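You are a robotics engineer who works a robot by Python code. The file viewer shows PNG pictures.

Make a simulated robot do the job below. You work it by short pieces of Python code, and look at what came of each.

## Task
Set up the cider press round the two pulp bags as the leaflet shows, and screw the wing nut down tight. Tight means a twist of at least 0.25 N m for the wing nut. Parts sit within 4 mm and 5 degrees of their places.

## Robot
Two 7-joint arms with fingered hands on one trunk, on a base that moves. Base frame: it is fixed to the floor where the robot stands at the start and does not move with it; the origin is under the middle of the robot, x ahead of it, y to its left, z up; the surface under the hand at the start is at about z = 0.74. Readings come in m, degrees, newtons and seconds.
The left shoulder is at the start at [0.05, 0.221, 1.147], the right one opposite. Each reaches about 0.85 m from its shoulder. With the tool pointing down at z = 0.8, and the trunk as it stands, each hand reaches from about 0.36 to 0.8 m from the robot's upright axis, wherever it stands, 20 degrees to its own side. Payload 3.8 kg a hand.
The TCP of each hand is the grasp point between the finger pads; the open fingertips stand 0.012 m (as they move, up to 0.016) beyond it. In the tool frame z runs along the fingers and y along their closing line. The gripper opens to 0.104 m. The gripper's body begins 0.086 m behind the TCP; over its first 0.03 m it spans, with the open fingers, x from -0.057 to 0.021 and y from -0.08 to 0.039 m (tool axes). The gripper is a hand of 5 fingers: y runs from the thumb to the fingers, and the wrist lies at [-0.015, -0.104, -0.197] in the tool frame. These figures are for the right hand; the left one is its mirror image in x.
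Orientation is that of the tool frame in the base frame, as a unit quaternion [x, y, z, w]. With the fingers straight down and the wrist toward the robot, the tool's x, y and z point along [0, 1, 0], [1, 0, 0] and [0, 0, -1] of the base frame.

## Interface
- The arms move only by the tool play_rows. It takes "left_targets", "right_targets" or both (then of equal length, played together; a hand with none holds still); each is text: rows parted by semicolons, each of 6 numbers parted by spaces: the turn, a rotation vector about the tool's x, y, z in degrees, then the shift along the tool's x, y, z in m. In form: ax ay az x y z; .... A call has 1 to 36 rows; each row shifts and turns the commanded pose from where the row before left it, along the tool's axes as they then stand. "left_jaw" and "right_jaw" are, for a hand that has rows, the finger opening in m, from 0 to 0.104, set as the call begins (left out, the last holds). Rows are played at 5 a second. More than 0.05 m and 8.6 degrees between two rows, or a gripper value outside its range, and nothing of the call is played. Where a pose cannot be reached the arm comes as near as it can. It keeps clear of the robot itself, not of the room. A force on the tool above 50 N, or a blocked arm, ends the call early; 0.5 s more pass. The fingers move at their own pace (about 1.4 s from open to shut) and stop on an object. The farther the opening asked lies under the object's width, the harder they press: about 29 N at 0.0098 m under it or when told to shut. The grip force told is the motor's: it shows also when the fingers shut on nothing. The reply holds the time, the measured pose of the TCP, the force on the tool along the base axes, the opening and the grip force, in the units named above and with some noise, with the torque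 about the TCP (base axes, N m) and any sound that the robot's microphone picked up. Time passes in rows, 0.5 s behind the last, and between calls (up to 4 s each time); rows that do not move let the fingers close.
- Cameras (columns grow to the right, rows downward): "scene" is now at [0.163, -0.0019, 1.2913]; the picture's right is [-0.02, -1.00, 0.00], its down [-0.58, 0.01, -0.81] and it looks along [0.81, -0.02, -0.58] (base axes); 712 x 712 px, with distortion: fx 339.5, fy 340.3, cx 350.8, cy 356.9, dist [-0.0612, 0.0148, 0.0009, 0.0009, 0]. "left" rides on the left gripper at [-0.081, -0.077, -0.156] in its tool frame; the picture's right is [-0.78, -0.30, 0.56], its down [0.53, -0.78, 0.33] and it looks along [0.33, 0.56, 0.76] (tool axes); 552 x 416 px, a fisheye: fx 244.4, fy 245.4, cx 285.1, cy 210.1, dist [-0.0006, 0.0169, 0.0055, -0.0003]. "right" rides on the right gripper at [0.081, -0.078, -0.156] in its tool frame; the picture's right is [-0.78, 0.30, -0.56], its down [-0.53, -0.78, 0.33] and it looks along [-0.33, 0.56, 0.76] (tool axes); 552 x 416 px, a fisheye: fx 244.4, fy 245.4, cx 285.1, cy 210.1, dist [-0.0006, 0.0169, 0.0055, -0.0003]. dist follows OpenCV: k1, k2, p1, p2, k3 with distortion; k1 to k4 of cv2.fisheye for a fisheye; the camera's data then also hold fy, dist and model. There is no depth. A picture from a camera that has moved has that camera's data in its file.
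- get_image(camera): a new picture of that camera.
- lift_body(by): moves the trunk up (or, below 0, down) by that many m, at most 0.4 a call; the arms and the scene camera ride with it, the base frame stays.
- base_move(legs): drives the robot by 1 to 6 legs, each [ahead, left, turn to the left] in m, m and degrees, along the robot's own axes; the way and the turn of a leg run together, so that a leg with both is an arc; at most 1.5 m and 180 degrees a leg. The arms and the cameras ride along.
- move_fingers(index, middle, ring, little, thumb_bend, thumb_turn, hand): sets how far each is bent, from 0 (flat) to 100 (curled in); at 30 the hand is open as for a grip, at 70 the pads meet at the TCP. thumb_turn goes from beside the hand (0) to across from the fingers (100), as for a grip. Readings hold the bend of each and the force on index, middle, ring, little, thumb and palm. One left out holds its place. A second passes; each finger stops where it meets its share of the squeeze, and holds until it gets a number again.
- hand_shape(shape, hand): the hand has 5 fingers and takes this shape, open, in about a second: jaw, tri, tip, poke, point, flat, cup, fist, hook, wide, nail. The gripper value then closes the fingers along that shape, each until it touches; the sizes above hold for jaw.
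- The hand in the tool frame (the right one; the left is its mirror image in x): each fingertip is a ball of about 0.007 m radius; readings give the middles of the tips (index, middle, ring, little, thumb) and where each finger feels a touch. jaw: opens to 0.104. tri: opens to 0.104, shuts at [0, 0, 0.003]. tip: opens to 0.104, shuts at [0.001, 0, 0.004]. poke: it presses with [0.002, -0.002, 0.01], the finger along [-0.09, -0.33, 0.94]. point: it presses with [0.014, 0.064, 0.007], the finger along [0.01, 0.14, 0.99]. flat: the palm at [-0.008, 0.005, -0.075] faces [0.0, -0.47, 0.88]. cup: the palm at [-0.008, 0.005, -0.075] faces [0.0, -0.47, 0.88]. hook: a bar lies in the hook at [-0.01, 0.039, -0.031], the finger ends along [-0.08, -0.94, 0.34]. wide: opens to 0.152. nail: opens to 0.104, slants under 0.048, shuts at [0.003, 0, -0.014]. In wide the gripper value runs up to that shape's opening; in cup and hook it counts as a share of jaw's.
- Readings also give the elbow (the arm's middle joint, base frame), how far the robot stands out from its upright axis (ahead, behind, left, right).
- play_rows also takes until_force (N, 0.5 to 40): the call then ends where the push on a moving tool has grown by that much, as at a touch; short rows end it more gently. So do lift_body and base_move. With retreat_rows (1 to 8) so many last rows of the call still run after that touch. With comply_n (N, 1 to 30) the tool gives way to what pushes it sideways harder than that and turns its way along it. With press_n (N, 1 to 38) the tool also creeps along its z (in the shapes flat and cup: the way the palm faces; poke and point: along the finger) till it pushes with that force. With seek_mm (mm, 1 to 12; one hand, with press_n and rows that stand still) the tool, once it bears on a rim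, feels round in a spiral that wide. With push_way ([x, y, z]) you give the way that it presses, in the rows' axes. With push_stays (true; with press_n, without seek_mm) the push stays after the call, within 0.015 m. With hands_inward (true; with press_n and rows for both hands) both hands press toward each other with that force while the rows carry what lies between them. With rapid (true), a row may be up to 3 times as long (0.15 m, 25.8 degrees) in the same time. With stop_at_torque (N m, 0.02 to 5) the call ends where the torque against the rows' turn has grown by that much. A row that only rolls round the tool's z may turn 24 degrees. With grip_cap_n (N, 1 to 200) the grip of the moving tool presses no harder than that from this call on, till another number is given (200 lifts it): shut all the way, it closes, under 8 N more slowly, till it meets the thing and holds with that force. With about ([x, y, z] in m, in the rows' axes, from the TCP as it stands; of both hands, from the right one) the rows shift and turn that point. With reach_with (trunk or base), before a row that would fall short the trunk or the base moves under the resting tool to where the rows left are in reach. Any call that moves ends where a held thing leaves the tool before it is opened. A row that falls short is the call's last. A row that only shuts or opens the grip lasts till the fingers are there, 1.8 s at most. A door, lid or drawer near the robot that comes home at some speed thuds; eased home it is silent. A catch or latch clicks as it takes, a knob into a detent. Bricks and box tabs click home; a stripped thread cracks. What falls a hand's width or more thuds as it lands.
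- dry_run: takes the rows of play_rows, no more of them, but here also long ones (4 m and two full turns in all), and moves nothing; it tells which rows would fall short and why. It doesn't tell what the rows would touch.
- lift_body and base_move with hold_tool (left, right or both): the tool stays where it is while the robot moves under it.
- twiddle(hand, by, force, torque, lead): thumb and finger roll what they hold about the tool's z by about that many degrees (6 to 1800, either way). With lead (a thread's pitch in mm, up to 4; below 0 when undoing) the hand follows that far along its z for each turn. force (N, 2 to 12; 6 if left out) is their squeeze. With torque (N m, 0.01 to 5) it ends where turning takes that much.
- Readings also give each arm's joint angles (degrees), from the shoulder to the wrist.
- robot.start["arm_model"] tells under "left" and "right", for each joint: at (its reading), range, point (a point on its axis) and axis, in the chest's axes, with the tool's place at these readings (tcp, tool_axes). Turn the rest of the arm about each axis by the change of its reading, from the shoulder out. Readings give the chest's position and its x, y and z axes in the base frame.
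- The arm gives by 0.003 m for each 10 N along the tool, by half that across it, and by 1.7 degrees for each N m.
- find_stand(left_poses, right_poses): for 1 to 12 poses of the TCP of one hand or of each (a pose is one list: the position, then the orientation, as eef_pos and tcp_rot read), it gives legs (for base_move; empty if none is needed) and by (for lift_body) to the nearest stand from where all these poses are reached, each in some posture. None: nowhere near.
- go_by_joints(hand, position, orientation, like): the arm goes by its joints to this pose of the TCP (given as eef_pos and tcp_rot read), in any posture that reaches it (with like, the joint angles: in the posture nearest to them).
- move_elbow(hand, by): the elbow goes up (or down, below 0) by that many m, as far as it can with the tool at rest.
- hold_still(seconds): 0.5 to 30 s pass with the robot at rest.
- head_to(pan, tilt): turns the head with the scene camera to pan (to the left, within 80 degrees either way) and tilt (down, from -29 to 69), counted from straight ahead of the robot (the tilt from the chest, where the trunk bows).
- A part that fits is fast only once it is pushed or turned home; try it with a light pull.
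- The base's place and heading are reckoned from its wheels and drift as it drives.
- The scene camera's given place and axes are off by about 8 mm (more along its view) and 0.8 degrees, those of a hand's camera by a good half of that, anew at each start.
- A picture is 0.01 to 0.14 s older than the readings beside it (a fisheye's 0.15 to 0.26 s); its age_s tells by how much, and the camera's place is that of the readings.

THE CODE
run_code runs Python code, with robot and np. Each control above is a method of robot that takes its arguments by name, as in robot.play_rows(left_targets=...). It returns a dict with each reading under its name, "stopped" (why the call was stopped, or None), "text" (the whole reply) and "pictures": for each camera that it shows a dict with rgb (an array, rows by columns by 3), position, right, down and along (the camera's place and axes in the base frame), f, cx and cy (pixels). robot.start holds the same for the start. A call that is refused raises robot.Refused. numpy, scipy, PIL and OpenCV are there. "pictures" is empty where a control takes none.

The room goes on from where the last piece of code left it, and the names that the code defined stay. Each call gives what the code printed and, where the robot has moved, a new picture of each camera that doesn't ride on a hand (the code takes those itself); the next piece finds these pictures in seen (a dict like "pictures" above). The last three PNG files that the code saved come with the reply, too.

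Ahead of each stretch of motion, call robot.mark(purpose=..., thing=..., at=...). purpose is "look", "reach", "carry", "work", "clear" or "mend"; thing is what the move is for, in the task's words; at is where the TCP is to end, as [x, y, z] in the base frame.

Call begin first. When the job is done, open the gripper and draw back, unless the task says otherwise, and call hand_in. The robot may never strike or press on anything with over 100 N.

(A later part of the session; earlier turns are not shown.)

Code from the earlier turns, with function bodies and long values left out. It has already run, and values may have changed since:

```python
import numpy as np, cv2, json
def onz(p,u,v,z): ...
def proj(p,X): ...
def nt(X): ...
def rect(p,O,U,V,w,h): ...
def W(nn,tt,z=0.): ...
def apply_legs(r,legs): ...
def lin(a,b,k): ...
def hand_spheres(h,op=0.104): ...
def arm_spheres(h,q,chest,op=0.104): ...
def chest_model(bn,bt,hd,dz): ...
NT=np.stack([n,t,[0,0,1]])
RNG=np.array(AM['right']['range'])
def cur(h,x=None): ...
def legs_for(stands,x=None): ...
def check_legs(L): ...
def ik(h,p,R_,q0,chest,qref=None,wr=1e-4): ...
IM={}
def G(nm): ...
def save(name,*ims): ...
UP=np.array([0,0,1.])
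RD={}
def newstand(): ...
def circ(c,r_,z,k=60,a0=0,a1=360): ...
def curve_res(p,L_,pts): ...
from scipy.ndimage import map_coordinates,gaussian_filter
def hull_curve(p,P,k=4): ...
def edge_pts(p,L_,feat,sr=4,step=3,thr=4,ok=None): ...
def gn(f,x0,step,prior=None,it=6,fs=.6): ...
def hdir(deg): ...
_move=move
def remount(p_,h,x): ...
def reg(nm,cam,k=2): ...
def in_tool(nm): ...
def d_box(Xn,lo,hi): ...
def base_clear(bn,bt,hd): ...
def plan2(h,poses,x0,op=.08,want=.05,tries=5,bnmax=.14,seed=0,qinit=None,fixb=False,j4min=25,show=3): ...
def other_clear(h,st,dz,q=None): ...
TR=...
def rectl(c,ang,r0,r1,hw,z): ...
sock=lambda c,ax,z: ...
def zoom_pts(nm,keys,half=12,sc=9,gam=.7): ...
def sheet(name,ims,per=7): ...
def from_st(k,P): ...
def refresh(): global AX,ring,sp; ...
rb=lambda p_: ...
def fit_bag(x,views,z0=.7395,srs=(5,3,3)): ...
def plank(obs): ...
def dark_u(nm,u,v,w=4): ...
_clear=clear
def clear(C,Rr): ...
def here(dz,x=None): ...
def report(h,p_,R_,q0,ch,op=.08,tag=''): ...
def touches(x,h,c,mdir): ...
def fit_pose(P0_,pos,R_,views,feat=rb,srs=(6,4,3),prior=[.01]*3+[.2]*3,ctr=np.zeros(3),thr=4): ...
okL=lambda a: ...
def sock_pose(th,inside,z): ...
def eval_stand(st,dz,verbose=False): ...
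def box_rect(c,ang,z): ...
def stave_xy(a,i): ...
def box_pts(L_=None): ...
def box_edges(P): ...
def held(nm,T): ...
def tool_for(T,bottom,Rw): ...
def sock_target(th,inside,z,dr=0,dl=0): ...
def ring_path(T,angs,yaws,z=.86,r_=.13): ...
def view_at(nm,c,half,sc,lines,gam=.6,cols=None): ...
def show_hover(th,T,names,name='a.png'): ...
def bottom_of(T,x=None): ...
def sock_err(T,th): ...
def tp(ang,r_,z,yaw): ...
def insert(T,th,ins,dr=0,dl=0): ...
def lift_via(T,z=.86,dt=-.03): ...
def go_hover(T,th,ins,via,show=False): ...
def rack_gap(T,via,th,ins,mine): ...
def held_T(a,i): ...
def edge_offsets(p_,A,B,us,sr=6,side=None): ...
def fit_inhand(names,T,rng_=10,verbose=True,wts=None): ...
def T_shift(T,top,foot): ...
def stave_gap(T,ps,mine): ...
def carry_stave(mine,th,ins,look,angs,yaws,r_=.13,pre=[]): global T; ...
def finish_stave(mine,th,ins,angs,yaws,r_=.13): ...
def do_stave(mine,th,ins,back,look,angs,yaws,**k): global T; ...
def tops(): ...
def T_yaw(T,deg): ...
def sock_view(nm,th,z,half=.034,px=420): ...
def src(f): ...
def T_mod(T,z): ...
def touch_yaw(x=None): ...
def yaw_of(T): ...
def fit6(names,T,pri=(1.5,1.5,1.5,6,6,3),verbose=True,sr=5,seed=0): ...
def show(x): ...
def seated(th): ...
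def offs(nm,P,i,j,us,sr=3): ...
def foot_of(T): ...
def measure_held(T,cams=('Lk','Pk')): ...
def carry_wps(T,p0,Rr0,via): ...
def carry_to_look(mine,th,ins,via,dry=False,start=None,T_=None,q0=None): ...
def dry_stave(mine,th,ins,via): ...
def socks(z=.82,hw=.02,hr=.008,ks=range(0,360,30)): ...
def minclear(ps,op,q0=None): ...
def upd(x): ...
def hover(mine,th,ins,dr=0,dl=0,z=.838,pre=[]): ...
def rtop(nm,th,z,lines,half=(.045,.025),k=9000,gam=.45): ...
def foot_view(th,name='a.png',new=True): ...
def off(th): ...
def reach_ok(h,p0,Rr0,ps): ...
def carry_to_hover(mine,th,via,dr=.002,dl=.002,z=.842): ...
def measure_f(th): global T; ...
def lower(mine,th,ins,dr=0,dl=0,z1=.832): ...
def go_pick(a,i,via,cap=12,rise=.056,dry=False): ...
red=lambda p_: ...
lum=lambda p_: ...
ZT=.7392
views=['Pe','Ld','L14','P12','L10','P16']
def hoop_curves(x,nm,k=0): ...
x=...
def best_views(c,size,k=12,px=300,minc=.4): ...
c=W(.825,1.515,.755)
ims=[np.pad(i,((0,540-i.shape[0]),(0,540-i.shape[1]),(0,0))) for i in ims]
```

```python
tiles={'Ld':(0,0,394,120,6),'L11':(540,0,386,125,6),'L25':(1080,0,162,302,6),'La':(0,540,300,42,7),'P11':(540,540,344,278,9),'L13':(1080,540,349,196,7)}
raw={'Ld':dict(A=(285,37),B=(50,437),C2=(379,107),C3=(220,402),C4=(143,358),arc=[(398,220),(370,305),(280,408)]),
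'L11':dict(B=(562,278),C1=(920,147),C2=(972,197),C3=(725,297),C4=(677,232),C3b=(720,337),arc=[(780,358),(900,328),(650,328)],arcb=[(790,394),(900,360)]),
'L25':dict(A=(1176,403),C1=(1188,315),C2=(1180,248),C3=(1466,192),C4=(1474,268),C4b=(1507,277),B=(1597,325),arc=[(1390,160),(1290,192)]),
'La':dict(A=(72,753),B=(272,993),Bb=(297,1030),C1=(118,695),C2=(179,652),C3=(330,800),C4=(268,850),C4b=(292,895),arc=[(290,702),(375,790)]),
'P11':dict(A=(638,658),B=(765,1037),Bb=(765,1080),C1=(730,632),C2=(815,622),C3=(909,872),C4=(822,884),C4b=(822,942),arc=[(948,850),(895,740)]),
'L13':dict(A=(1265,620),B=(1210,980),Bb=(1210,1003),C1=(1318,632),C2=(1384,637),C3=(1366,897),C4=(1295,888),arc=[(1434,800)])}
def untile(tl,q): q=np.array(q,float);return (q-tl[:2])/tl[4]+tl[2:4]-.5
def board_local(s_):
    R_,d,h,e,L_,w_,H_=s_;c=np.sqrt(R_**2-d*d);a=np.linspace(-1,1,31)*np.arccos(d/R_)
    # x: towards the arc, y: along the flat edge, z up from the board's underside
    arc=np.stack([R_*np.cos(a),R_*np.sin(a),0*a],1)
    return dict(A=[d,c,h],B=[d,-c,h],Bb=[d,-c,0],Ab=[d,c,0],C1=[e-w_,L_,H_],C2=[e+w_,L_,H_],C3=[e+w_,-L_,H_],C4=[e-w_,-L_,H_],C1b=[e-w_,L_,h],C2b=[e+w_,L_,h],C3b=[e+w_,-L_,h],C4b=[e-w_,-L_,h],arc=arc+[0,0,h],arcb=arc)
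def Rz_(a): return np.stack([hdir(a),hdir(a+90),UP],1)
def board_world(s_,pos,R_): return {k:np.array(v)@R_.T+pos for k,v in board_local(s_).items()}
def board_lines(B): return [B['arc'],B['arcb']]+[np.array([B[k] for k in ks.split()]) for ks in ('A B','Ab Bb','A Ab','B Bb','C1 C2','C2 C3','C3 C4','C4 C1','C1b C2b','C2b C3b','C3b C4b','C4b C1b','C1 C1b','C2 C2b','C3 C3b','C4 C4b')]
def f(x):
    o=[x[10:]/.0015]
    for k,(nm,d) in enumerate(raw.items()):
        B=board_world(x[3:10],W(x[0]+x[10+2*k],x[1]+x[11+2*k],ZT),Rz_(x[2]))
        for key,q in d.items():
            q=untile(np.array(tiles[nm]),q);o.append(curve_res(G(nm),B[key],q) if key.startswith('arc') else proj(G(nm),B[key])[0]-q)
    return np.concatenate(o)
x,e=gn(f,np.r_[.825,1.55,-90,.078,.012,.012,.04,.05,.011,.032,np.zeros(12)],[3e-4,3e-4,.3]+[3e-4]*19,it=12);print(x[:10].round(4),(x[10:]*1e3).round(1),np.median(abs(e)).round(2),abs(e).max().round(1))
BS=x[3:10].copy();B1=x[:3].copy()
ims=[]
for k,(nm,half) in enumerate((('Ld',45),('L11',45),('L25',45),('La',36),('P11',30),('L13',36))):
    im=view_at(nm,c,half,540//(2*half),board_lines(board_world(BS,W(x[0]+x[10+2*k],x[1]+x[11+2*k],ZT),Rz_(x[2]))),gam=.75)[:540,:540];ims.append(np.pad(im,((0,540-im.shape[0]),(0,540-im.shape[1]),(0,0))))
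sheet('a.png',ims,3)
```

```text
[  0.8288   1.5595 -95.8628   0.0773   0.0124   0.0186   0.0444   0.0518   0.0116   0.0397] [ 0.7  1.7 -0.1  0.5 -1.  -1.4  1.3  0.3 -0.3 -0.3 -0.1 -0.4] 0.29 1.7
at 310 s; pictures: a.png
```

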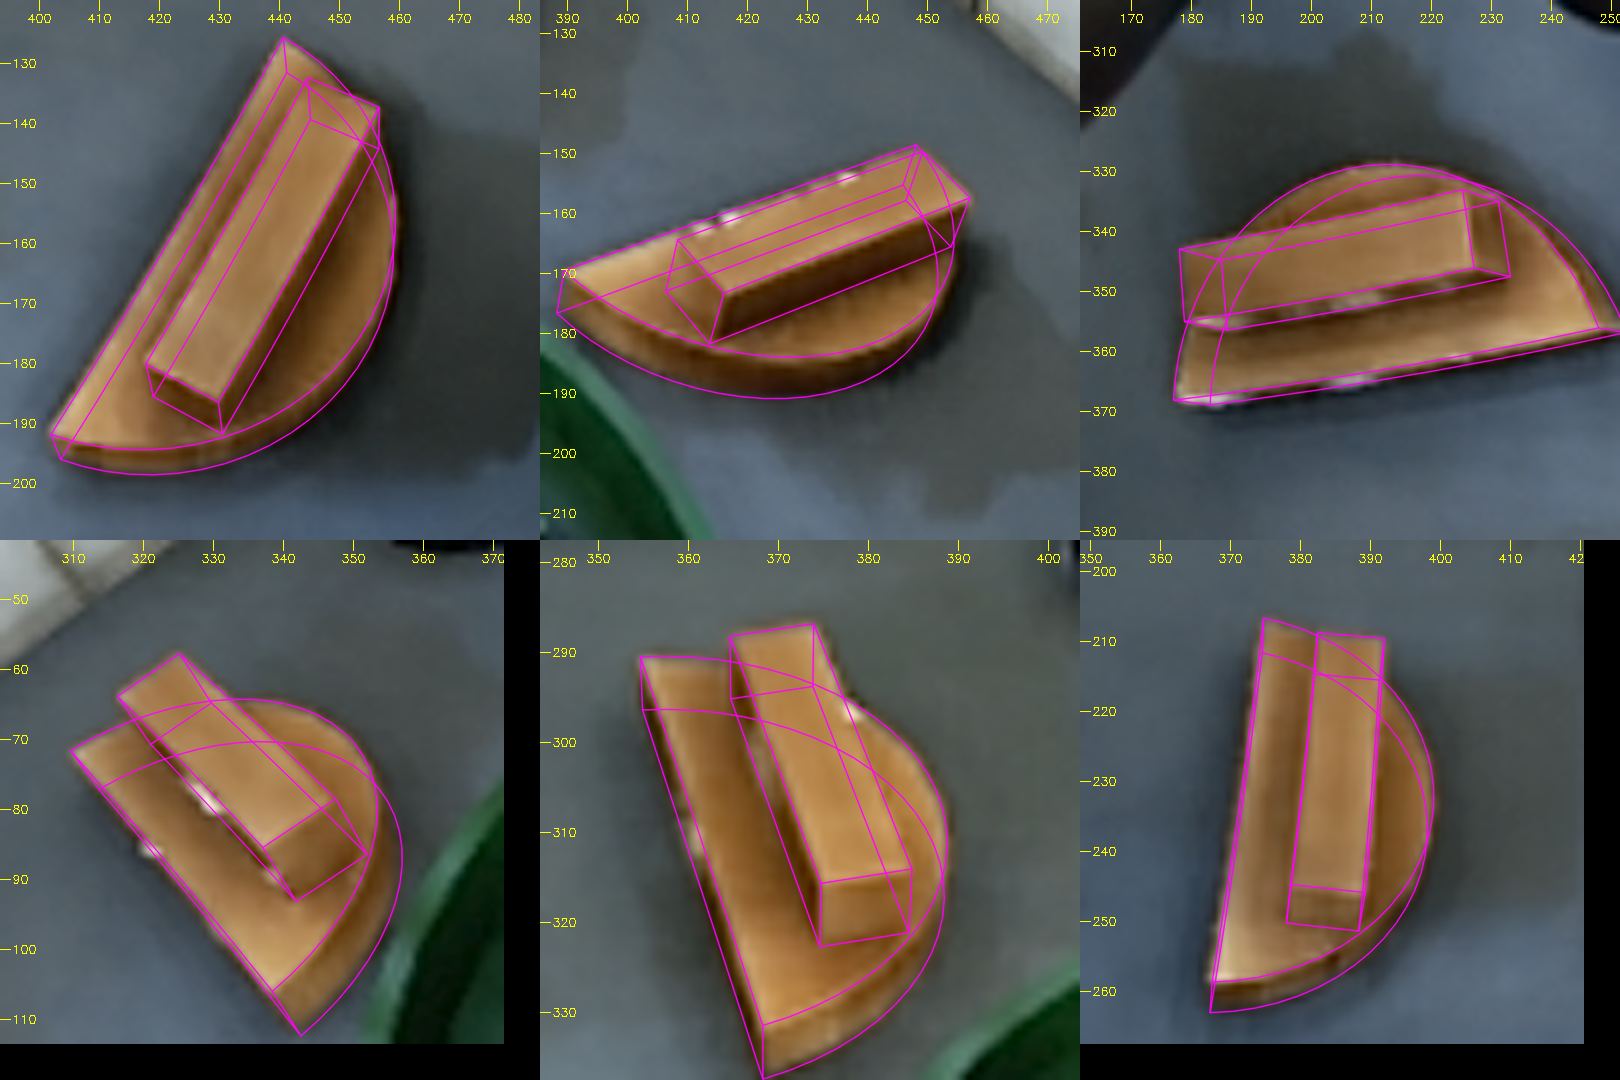

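```python
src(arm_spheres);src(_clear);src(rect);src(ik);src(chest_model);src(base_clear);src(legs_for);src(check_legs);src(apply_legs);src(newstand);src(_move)
def tool_plane(nm,x0,k=5000,yr=(-.09,.09),zr=(-.12,.03),gam=.5):
    q=in_tool(nm);w_,h_=int((yr[1]-yr[0])*k),int((zr[1]-zr[0])*k);Y,Z=np.meshgrid(yr[0]+np.arange(w_)/k,zr[0]+np.arange(h_)/k)
    uv=proj(q,np.stack([0*Y+x0,Y,Z],-1).reshape(-1,3)).reshape(h_,w_,2).astype(np.float32);im=cv2.remap(q['rgb'],uv[...,0],uv[...,1],cv2.INTER_CUBIC);im=np.ascontiguousarray((255*(im/255.)**gam).astype(np.uint8))
    for v in range(-120,100,10):
        X_=int((v/1e3-yr[0])*k);Y_=int((v/1e3-zr[0])*k)
        if v%20==0: cv2.putText(im,str(v),(X_-10,14),0,.4,(255,255,0),1);cv2.putText(im,str(v),(2,Y_+4),0,.4,(255,255,0),1)
        for u in range(-120,40,10): cv2.circle(im,(X_,int((u/1e3-zr[0])*k)),1,(255,255,0),-1)
    return im
save('a.png',tool_plane('Lc',-.008),tool_plane('Lc',0.))
for nm in ('P18','Pe','Pd','P19','P17'): print(nm,nt(cur('left',RD[nm])[0]),cur('left',RD[nm])[1][:,1]@NT.T,RD[nm]['left_bend'])
```

```text
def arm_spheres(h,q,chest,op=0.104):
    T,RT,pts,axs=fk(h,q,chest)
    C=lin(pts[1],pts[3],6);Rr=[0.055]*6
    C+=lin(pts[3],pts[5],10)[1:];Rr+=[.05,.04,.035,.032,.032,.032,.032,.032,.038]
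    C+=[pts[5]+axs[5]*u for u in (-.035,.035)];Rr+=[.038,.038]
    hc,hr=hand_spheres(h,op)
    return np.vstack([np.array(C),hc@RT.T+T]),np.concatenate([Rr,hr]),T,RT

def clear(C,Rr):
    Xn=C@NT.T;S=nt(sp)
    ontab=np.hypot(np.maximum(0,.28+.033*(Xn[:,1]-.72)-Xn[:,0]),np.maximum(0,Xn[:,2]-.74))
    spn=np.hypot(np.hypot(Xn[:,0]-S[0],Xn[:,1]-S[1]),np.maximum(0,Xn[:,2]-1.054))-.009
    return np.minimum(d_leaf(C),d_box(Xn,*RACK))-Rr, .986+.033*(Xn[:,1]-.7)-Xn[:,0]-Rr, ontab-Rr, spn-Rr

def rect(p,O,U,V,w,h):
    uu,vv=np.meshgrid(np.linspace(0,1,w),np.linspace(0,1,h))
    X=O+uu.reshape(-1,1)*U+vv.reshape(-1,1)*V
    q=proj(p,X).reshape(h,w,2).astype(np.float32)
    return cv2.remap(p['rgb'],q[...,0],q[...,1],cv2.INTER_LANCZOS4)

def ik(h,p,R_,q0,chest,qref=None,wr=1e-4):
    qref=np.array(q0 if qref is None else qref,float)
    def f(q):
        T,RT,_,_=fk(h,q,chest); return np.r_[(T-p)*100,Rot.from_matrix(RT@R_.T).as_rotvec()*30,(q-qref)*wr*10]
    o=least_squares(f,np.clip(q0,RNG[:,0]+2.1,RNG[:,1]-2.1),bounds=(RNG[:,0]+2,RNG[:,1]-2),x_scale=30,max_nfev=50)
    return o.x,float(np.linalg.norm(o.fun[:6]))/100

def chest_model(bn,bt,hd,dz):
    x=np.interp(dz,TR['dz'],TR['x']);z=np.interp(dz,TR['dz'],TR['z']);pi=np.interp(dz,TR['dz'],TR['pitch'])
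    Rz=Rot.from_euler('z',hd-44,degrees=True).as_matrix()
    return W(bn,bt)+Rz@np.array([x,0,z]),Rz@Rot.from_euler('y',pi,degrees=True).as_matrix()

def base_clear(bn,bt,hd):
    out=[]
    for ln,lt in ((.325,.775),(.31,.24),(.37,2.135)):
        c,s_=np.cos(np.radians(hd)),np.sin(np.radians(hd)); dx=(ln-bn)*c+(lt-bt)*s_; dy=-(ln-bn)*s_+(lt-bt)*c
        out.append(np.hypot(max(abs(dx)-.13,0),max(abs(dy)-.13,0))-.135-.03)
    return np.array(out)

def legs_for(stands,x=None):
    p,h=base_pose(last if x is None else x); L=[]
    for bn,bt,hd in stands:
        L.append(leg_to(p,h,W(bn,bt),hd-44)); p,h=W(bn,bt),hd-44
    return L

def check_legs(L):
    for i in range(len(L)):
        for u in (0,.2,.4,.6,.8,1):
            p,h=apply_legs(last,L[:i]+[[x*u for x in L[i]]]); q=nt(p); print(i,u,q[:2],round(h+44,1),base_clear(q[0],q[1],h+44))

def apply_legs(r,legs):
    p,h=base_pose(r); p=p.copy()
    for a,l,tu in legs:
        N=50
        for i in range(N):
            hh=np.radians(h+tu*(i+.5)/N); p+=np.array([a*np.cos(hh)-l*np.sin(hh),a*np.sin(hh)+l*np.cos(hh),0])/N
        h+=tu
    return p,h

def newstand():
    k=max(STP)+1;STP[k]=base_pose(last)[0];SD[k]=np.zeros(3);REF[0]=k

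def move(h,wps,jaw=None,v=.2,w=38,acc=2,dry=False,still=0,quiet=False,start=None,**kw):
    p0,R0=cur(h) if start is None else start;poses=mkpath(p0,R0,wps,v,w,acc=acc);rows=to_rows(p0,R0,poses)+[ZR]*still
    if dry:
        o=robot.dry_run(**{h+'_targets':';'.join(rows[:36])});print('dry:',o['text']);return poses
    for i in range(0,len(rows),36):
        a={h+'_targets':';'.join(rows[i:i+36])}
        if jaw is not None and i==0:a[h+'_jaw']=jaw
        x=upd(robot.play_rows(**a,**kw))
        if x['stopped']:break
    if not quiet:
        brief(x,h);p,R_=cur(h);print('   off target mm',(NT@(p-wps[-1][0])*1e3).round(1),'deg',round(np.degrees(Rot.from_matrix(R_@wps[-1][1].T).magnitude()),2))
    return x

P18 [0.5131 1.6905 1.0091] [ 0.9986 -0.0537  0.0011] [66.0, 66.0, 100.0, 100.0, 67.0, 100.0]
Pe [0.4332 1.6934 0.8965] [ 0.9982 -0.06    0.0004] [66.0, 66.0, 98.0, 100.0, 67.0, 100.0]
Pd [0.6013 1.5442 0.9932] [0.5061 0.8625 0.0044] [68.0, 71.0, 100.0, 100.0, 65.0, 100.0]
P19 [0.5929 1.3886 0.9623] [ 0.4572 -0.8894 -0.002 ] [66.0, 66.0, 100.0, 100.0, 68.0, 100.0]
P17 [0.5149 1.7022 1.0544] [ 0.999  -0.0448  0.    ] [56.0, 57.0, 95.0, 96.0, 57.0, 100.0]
at 310 s; pictures: a.png
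```

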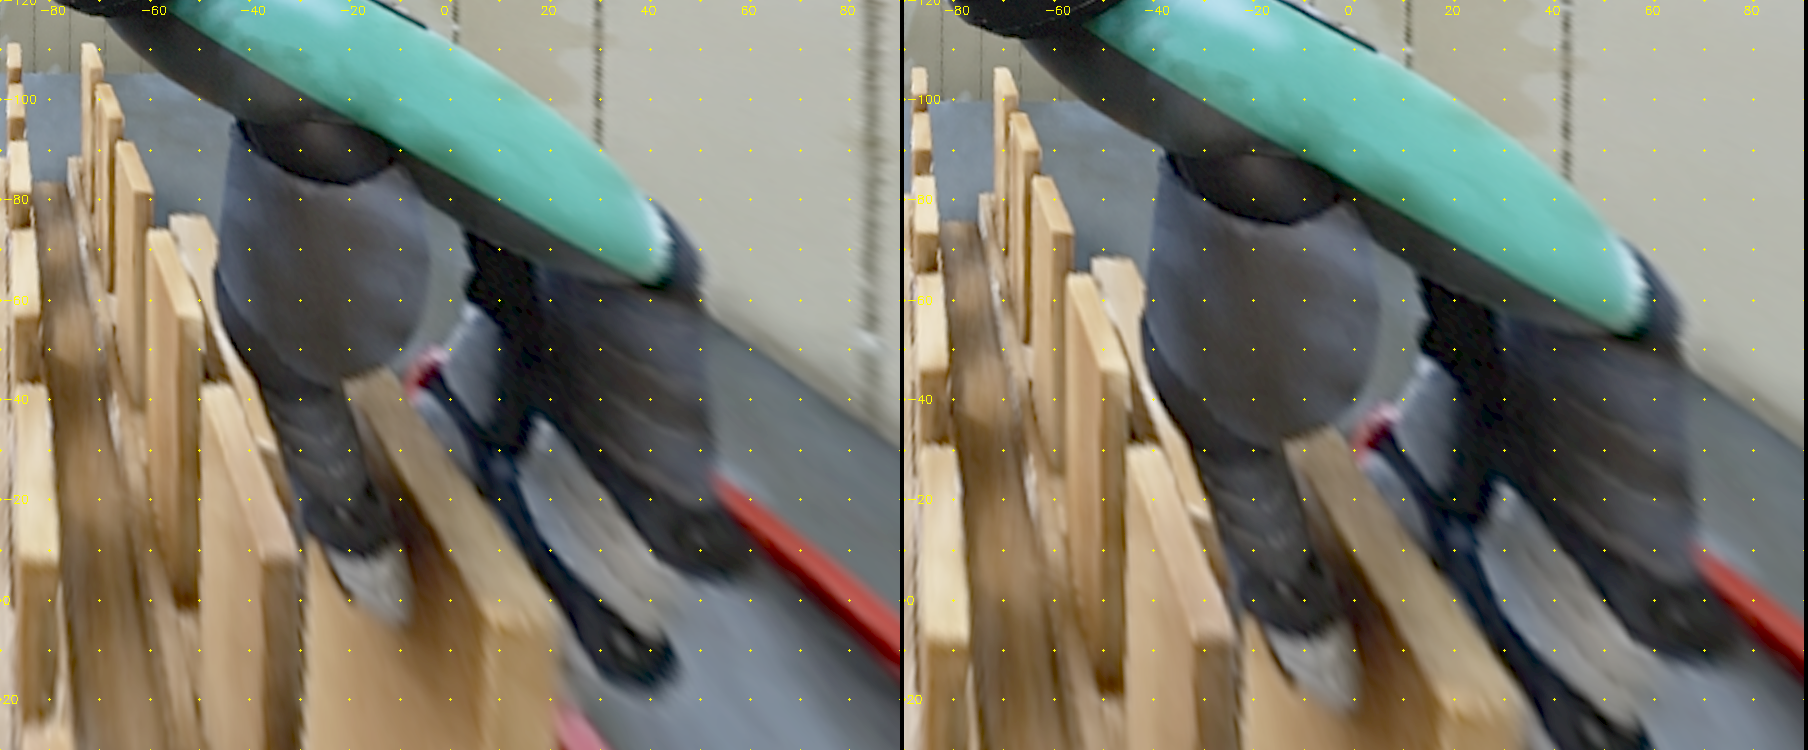

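```python
def side_plane(nm,h,x0,k=4500,yr=(-.1,.1),zr=(-.14,.03),gam=.6,ax='x'):
    pt,Rt=cur(h,RD[nm]);q=G(nm);w_,h_=int((yr[1]-yr[0])*k),int((zr[1]-zr[0])*k);Y,Z=np.meshgrid(yr[0]+np.arange(w_)/k,zr[0]+np.arange(h_)/k)
    L_=np.stack([0*Y+x0,Y,Z] if ax=='x' else [Y,0*Y+x0,Z],-1).reshape(-1,3)
    uv=proj(q,L_@Rt.T+pt).reshape(h_,w_,2).astype(np.float32);im=cv2.remap(q['rgb'],uv[...,0],uv[...,1],cv2.INTER_CUBIC);im=np.ascontiguousarray((255*(im/255.)**gam).astype(np.uint8))
    for v in range(-140,110,10):
        X_=int((v/1e3-yr[0])*k);Y_=int((v/1e3-zr[0])*k)
        if v%20==0: cv2.putText(im,str(v),(X_-10,14),0,.4,(255,255,0),1);cv2.putText(im,str(v),(2,Y_+4),0,.4,(255,255,0),1)
        for u in range(-140,40,10): cv2.circle(im,(X_,int((u/1e3-zr[0])*k)),1,(255,255,0),-1)
    print(nm,'camera in tool',(Rt.T@(q['position']-pt)).round(2));return im
save('a.png',side_plane('P19','left',-.008),side_plane('Pk','right',-.03))
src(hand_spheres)
for nm in IM:
    if nm[0]=='R':
        pt,Rt=cur('left',RD[nm]);d=pt-G(nm)['position']
        if d@G(nm)['along']/np.linalg.norm(d)>.4: print(nm,(Rt.T@-d).round(2),RD[nm]['left_bend'])
```

```text
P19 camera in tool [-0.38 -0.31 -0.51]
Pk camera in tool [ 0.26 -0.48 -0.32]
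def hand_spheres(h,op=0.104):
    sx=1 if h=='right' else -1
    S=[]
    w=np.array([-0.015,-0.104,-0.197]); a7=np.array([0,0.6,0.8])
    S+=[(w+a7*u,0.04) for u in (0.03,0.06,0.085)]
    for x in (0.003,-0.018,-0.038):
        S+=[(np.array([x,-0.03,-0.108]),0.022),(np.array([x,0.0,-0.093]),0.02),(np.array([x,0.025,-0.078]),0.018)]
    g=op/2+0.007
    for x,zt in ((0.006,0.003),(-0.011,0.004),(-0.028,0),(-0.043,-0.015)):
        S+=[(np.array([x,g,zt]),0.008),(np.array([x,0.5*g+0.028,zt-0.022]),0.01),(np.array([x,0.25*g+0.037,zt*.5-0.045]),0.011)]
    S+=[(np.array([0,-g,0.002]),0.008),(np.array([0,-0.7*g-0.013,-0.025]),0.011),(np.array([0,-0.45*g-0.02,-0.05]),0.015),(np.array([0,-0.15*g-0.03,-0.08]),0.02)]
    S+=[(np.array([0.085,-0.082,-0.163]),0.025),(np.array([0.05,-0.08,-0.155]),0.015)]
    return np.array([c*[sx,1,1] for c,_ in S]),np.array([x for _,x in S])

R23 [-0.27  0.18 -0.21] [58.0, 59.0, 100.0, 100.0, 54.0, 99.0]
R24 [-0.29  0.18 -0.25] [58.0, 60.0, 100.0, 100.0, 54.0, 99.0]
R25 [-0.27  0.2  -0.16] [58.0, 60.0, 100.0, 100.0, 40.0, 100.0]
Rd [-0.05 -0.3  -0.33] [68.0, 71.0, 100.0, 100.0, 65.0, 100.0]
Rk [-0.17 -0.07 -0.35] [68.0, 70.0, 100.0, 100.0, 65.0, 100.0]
at 310 s; pictures: a.png
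```

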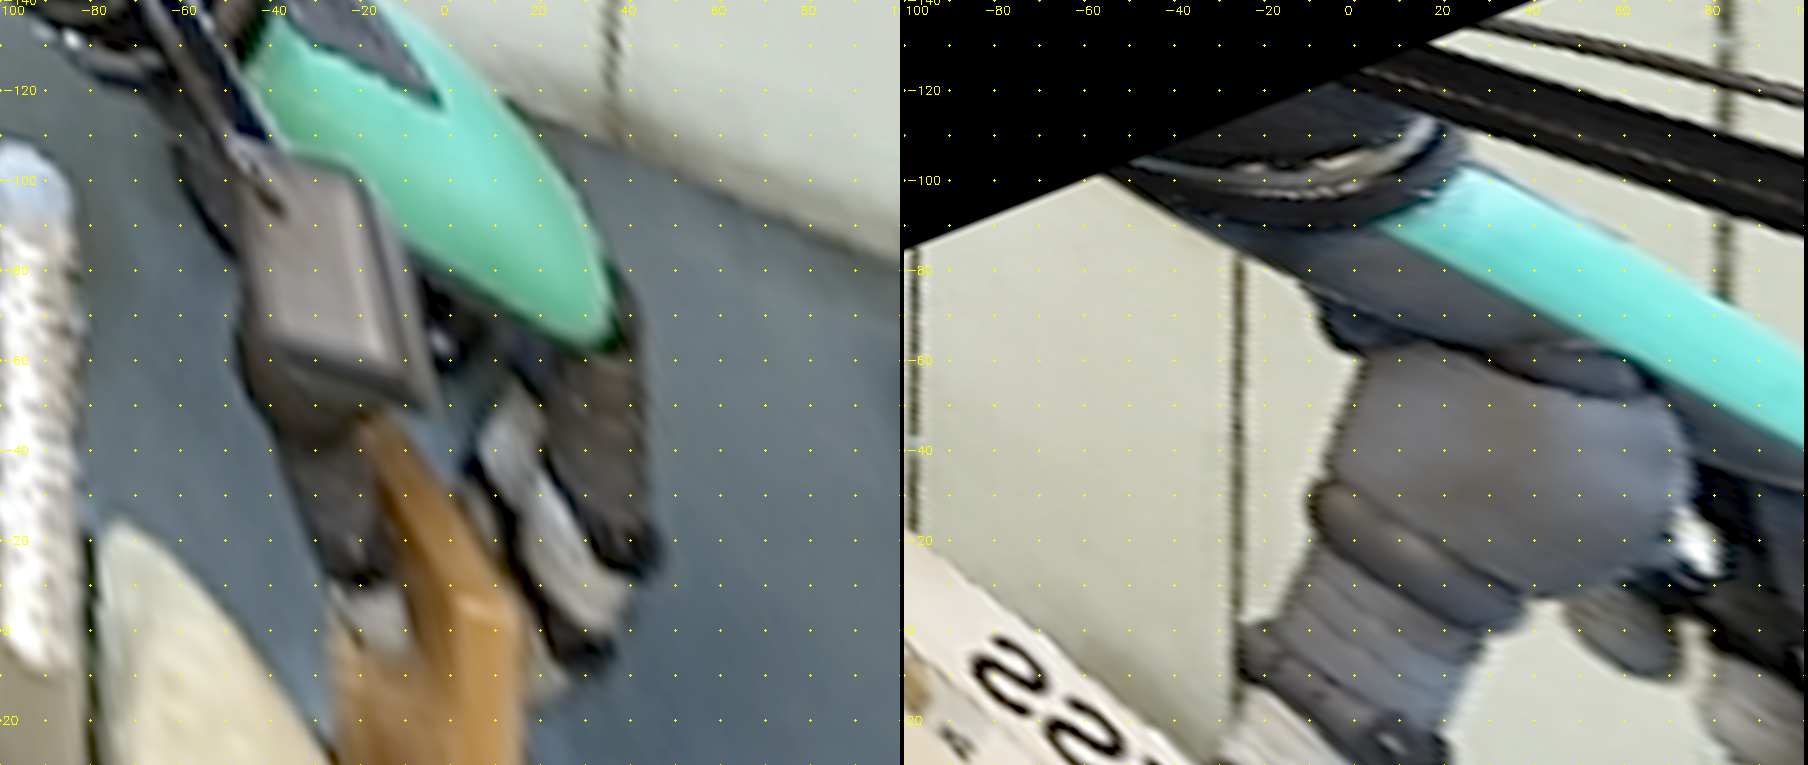

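```python
print({k:np.round(v,3) for k,v in TR.items()});print(RNG)
def vis_edges_box(P,cam):
    """P: 8 corners indexed 4*ix+2*iy+iz; visible edges with weights"""
    c=P.mean(0);out=[];fv={}
    for ax,bit in ((0,4),(1,2),(2,1)):
        for s_ in (0,1):
            fc=P[[i for i in range(8) if bool(i&bit)==s_]].mean(0);nr=fc-c;d=cam-fc;fv[bit,s_]=(nr@d)/np.linalg.norm(nr)/np.linalg.norm(d)>.08
    for i in range(8):
        for bit in (4,2,1):
            if not i&bit:
                v=[fv[b,int(bool(i&b))] for b in (4,2,1) if b!=bit]
                if any(v): out.append((i,i|bit,1. if not all(v) else .6))
    return out
def edge_fit(model,x0,step,views,pri,sr=5,verbose=True,seed=0,mask=None,cap=.25):
    """model(x,nm)-> list of (points(N,3), weight) polylines that are visible; maximises edge strength"""
    x0=np.array(x0,float);step=np.array(step,float);J=[];Gs=[];o_=np.arange(-sr,sr+.01,.25)
    for nm in views:
        p_=G(nm);im=cv2.GaussianBlur(np.log(p_['rgb'].astype(np.float32)+15),(0,0),.6);M=model(x0,nm,x0);Md=[model(x0+np.eye(len(x0))[k]*step[k],nm,x0) for k in range(len(x0))]
        for m,(L_,w_) in enumerate(M):
            uv=proj(p_,L_);dU=[proj(p_,Md[k][m][0])-uv for k in range(len(x0))]
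            for s_ in range(len(uv)-1):
                a,b=uv[s_],uv[s_+1];ln=np.linalg.norm(b-a)
                if ln<1e-3: continue
                c=(b-a)/ln;nr=np.array([-c[1],c[0]]);K=max(1,int(ln/3))
                for u in (np.arange(K)+.5)/K:
                    q=a+(b-a)*u
                    if mask is not None and not mask(nm,q): continue
                    pr=np.stack([np.mean([map_coordinates(im[...,ch],[q[1]+o_*nr[1]+k*c[1],q[0]+o_*nr[0]+k*c[0]],order=1) for k in (-1,0,1)],0) for ch in range(3)],1)
                    g=np.linalg.norm(np.gradient(pr,axis=0),axis=1)*4;Gs.append(np.minimum(g,cap)**.7*w_*min(1,ln/K/3)+.02*g*w_*min(1,ln/K/3));J.append([(d[s_]*(1-u)+d[s_+1]*u)@nr for d in dU])
    J=np.array(J);Gs=np.array(Gs);ii=np.arange(len(J));pri=np.array(pri,float)/step
    def score(Z):
        k=np.clip((Z@J.T+sr)*4,0,8*sr-.001);k0=k.astype(int);fr=k-k0
        return (Gs[ii,k0]*(1-fr)+Gs[ii,k0+1]*fr).sum(1)-.3*((Z/pri)**2).sum(1)
    rng=np.random.default_rng(seed);Z=np.vstack([np.zeros(len(x0)),rng.normal(0,1,(8000,len(x0)))*pri*.6]);sg=pri*.25
    for k in range(9):
        S=score(Z);Z=Z[np.argsort(-S)[:150]];best=Z[0];sb=S.max();Z=np.vstack([Z,np.repeat(Z,20,0)+rng.normal(0,1,(3000,len(x0)))*sg]);sg=sg*.65
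    x=x0+best*step
    if verbose: print('edge_fit',views,x.round(4),'score',round(sb,1),'of',len(J))
    return x
def seg(a,b,k=5): return np.array(lin(np.array(a),np.array(b),k))
def board_model(pos,R_,cam,pos0=None,R0_=None):
    B=board_world(BS,pos,R_);cl=(cam-(pos if pos0 is None else pos0))@(R_ if R0_ is None else R0_);Bl=board_local(BS);R,d,h,e,L_,w_,H_=BS
    def hidden(q):
        q=np.array(q);P=q+(cl-q)*np.linspace(.002,.2,100)[:,None]
        return bool((((abs(P[:,0]-e)<w_-.0005)&(abs(P[:,1])<L_-.0005)&(P[:,2]>h)&(P[:,2]<H_-.0005))|((np.hypot(P[:,0],P[:,1])<R-.0007)&(P[:,0]>d+.0005)&(P[:,2]>0)&(P[:,2]<h-.0005))).any())
    out=[]
    for Ll in board_lines({k:np.array(v) for k,v in Bl.items()}):
        if len(Ll)==2: Ll=seg(*Ll,max(2,int(np.linalg.norm(Ll[0]-Ll[1])/.012)+1))
        for a,b in zip(Ll[:-1],Ll[1:]):
            if not hidden((a+b)/2): out.append((np.array([a,b])@R_.T+pos,1.))
    return out
def fit_board(x0,views,pri=(.004,.004,3),sr=5,**k):
    return edge_fit(lambda x,nm,x0:board_model(W(x[0],x[1],ZT),Rz_(x[2]),G(nm)['position'],W(x0[0],x0[1],ZT),Rz_(x0[2])),x0,[.001,.001,1],views,pri,sr,**k)
reg('Rk','right',3);reg('Lk','left',2)
c=W(.88,1.15,.755)
for nm in ('Rk','Lk','L13'):
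    print(nm,nt(onz(G(nm),*{'Rk':(208.3,197),'Lk':(452.5,77),'L13':(513,240)}[nm],ZT+.018)),nt(onz(G(nm),*{'Rk':(231,156),'Lk':(431.5,36),'L13':(498,196.5)}[nm],ZT+.018)))
```

```text
{'dz': array([-0.225, -0.03 ,  0.   ,  0.12 ,  0.15 ,  0.231]), 'x': array([ 0.07 ,  0.019,  0.011, -0.02 , -0.025, -0.03 ]), 'z': array([0.925, 1.121, 1.152, 1.274, 1.304, 1.385]), 'pitch': array([22. , 10.3,  8.1,  2. ,  1.1,  0. ])}
[[ -66.  170.]
 [ -23.  147.]
 [-147.  147.]
 [   2.  144.]
 [-164.  164.]
 [-115.  115.]
 [-172.  172.]]
Rk [0.7939 1.1872 0.7572] [0.9491 1.1742 0.7572]
Lk [0.7994 1.1827 0.7572] [0.946  1.1731 0.7572]
L13 [0.8021 1.1859 0.7572] [0.9467 1.1769 0.7572]
at 310 s; pictures: none, as the robot has not moved
```

```python
B2=fit_board([.874,1.1925,-93.9],['Rk','Lk','Pk','L13'])
B1n=fit_board(B1,['Rk','Ld','La','P17'])
ims=[]
for nm in ('Rk','Lk','Pk','L13'):
    ims.append(cv2.resize(view_at(nm,W(.874,1.15,.755),36,6,board_lines(board_world(BS,W(*B2[:2],ZT),Rz_(B2[2]))),gam=.7),(420,420)))
def block_pts(x,dims): return np.array([[a*dims[1]/2,b*dims[0]/2,c*dims[2]] for a in (-1,1) for b in (-1,1) for c in (0,1)])@Rz_(x[2]).T+W(x[0],x[1],ZT)
def block_model(P,P0,cam): return [(seg(P[i],P[j],4 if np.linalg.norm(P0[i]-P0[j])>.06 else 2),w_) for i,j,w_ in vis_edges_box(P0,cam)]
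for nm,uv in (('Pk',[(212.5,346),(259,358)]),('L6',[(287.5,126),(285,180)])): print(nm,[nt(onz(G(nm),*q,ZT+.035)) for q in uv])
ims+=[cv2.resize(view_at(nm,c,h_,6,[],gam=.7),(420,420)) for nm,c,h_ in (('Pk',W(.6,1.885,.755),35),('L13',W(.6,1.885,.755),35),('L6',W(.85,1.01,.755),60),('Rk',W(.85,1.01,.755),35))]
sheet('a.png',ims,4)
```

```text
edge_fit ['Rk', 'Lk', 'Pk', 'L13'] [  0.8725   1.1921 -93.9324] score 128.6 of 388
edge_fit ['Rk', 'Ld', 'La', 'P17'] [  0.8294   1.561  -95.8027] score 148.5 of 432
Pk [array([0.6261, 1.9663, 0.7742]), array([0.6117, 1.8257, 0.7742])]
L6 [array([0.8408, 1.0732, 0.7742]), array([0.8248, 0.9409, 0.7742])]
at 310 s; pictures: a.png
```

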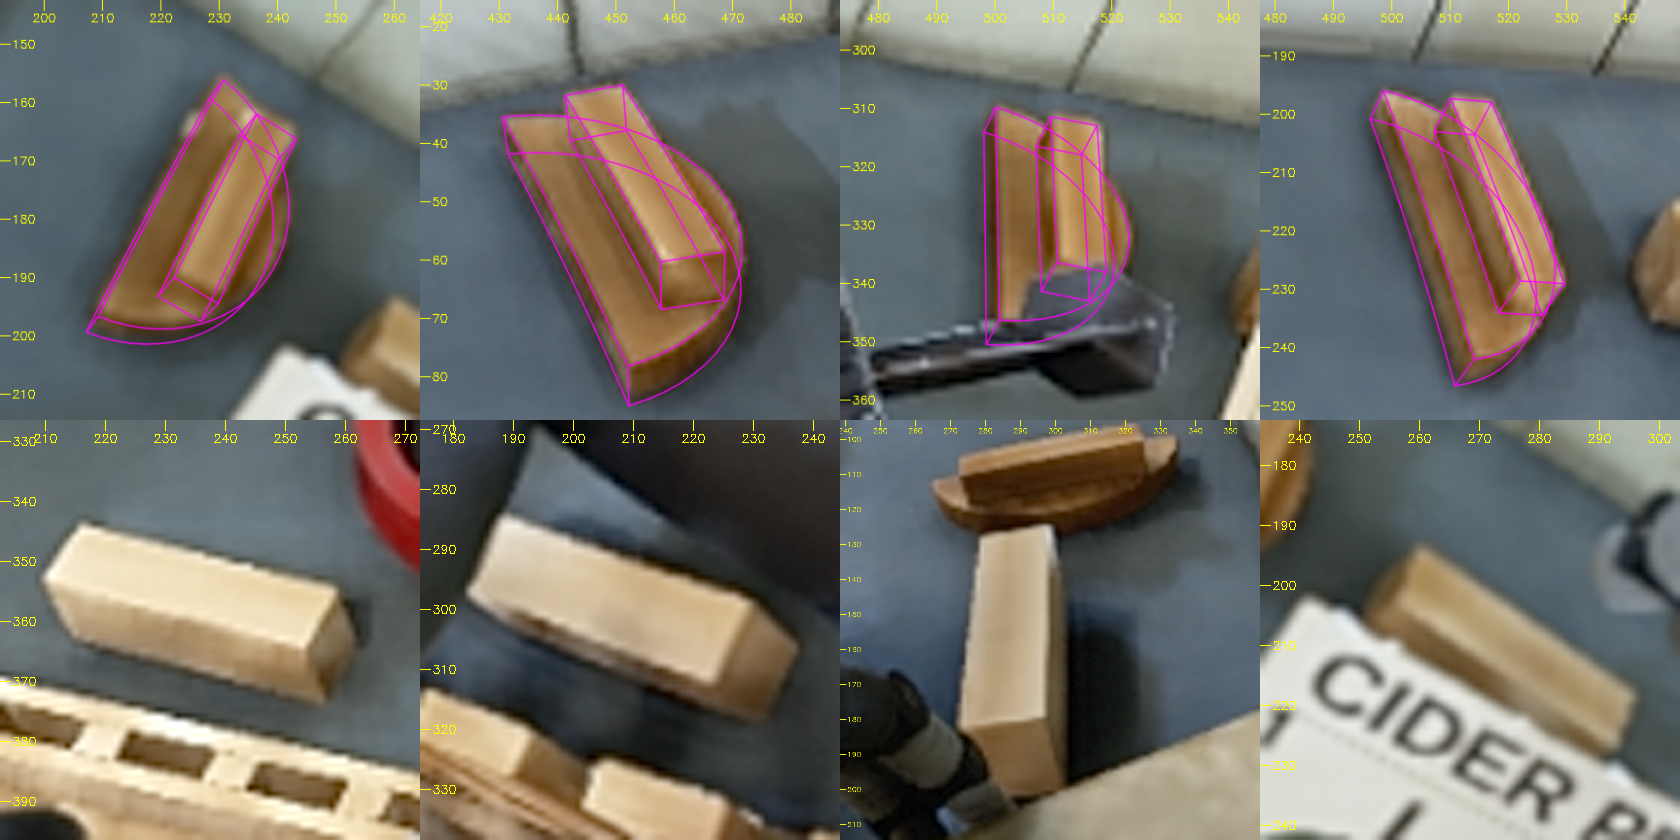

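```python
def org(nm,c,half): u,v=proj(G(nm),c)[0];H_,W_=G(nm)['rgb'].shape[:2];return int(np.clip(u-half,0,W_-2*half)),int(np.clip(v-half,0,H_-2*half))
tl={'Pk':np.r_[0,420,org('Pk',W(.6,1.885,.755),35),6],'L13':np.r_[420,420,org('L13',W(.6,1.885,.755),35),6]}
ob={'Pk':{7:(80,522),5:(338,588),1:(307,648),3:(44,587),0:(327,703),4:(359,643),2:(74,637)},'L13':{7:(502,514),5:(752,600),1:(716,684),3:(467,591),4:(799,648),0:(764,721)}}
def f(x): return np.concatenate([proj(G(nm),block_pts(x,x[3:6])[k])[0]-untile(tl[nm],q) for nm,d in ob.items() for k,q in d.items()])
x,e=gn(f,[.61,1.89,-3,.127,.033,.035],[3e-4,3e-4,.3,3e-4,3e-4,3e-4]);print(x.round(4),abs(e).max())
def fit_block(x0,views,dims=None,pri=(.004,.004,3),sr=5,**k):
    if dims is None: return edge_fit(lambda x,nm,x0:block_model(block_pts(x,x[3:6]),block_pts(x0,x0[3:6]),G(nm)['position']),x0,[.001,.001,1,.001,.001,.001],views,list(pri)+[.002]*3,sr,**k)
    return edge_fit(lambda x,nm,x0:block_model(block_pts(x,dims),block_pts(x0,dims),G(nm)['position']),x0,[.001,.001,1],views,pri,sr,**k)
K1=fit_block(x,['Pk','L13'],pri=(.002,.002,1.5),sr=3)
K2a=fit_block(np.r_[.833,1.007,-7,K1[3:]],['L6','L5','L7','R2'],sr=6)
K2=fit_block(K2a[:3],['Rk','Lk'],dims=K1[3:])
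ims=[cv2.resize(view_at(nm,block_pts(K,D_).mean(0),h_,6,box_edges(block_pts(K,D_)),gam=.7),(420,420)) for nm,K,D_,h_ in (('Pk',K1,K1[3:],35),('L13',K1,K1[3:],35),('L6',K2a,K2a[3:],50),('Rk',K2,K1[3:],35))]
ims+=[cv2.resize(view_at(nm,c,h_,12,[],gam=g_),(420,420)) for nm,c,h_,g_ in (('L11',W(.92,1.345,.75),30,.4),('L7',W(.92,1.345,.75),21,.4),('Lk',W(.92,1.345,.75),21,.4),('Rk',W(.92,1.345,.75),21,.4))]
sheet('a.png',ims,4)
c=W(.58,1.245,.755);sheet('b.png',best_views(c,.055,12,400),4)
```

```text
[ 0.6064  1.8909 -4.8218  0.1274  0.0341  0.0396] 1.5209280137764836
edge_fit ['Pk', 'L13'] [ 0.606   1.8914 -4.8939  0.1277  0.0345  0.0399] score 38.5 of 118
edge_fit ['L6', 'L5', 'L7', 'R2'] [ 0.835   0.9966 -7.9518  0.1294  0.0339  0.0412] score 97.4 of 305
edge_fit ['Rk', 'Lk'] [ 0.8375  0.9961 -8.7353] score 28.0 of 130
at 310 s; pictures: a.png, b.png
```

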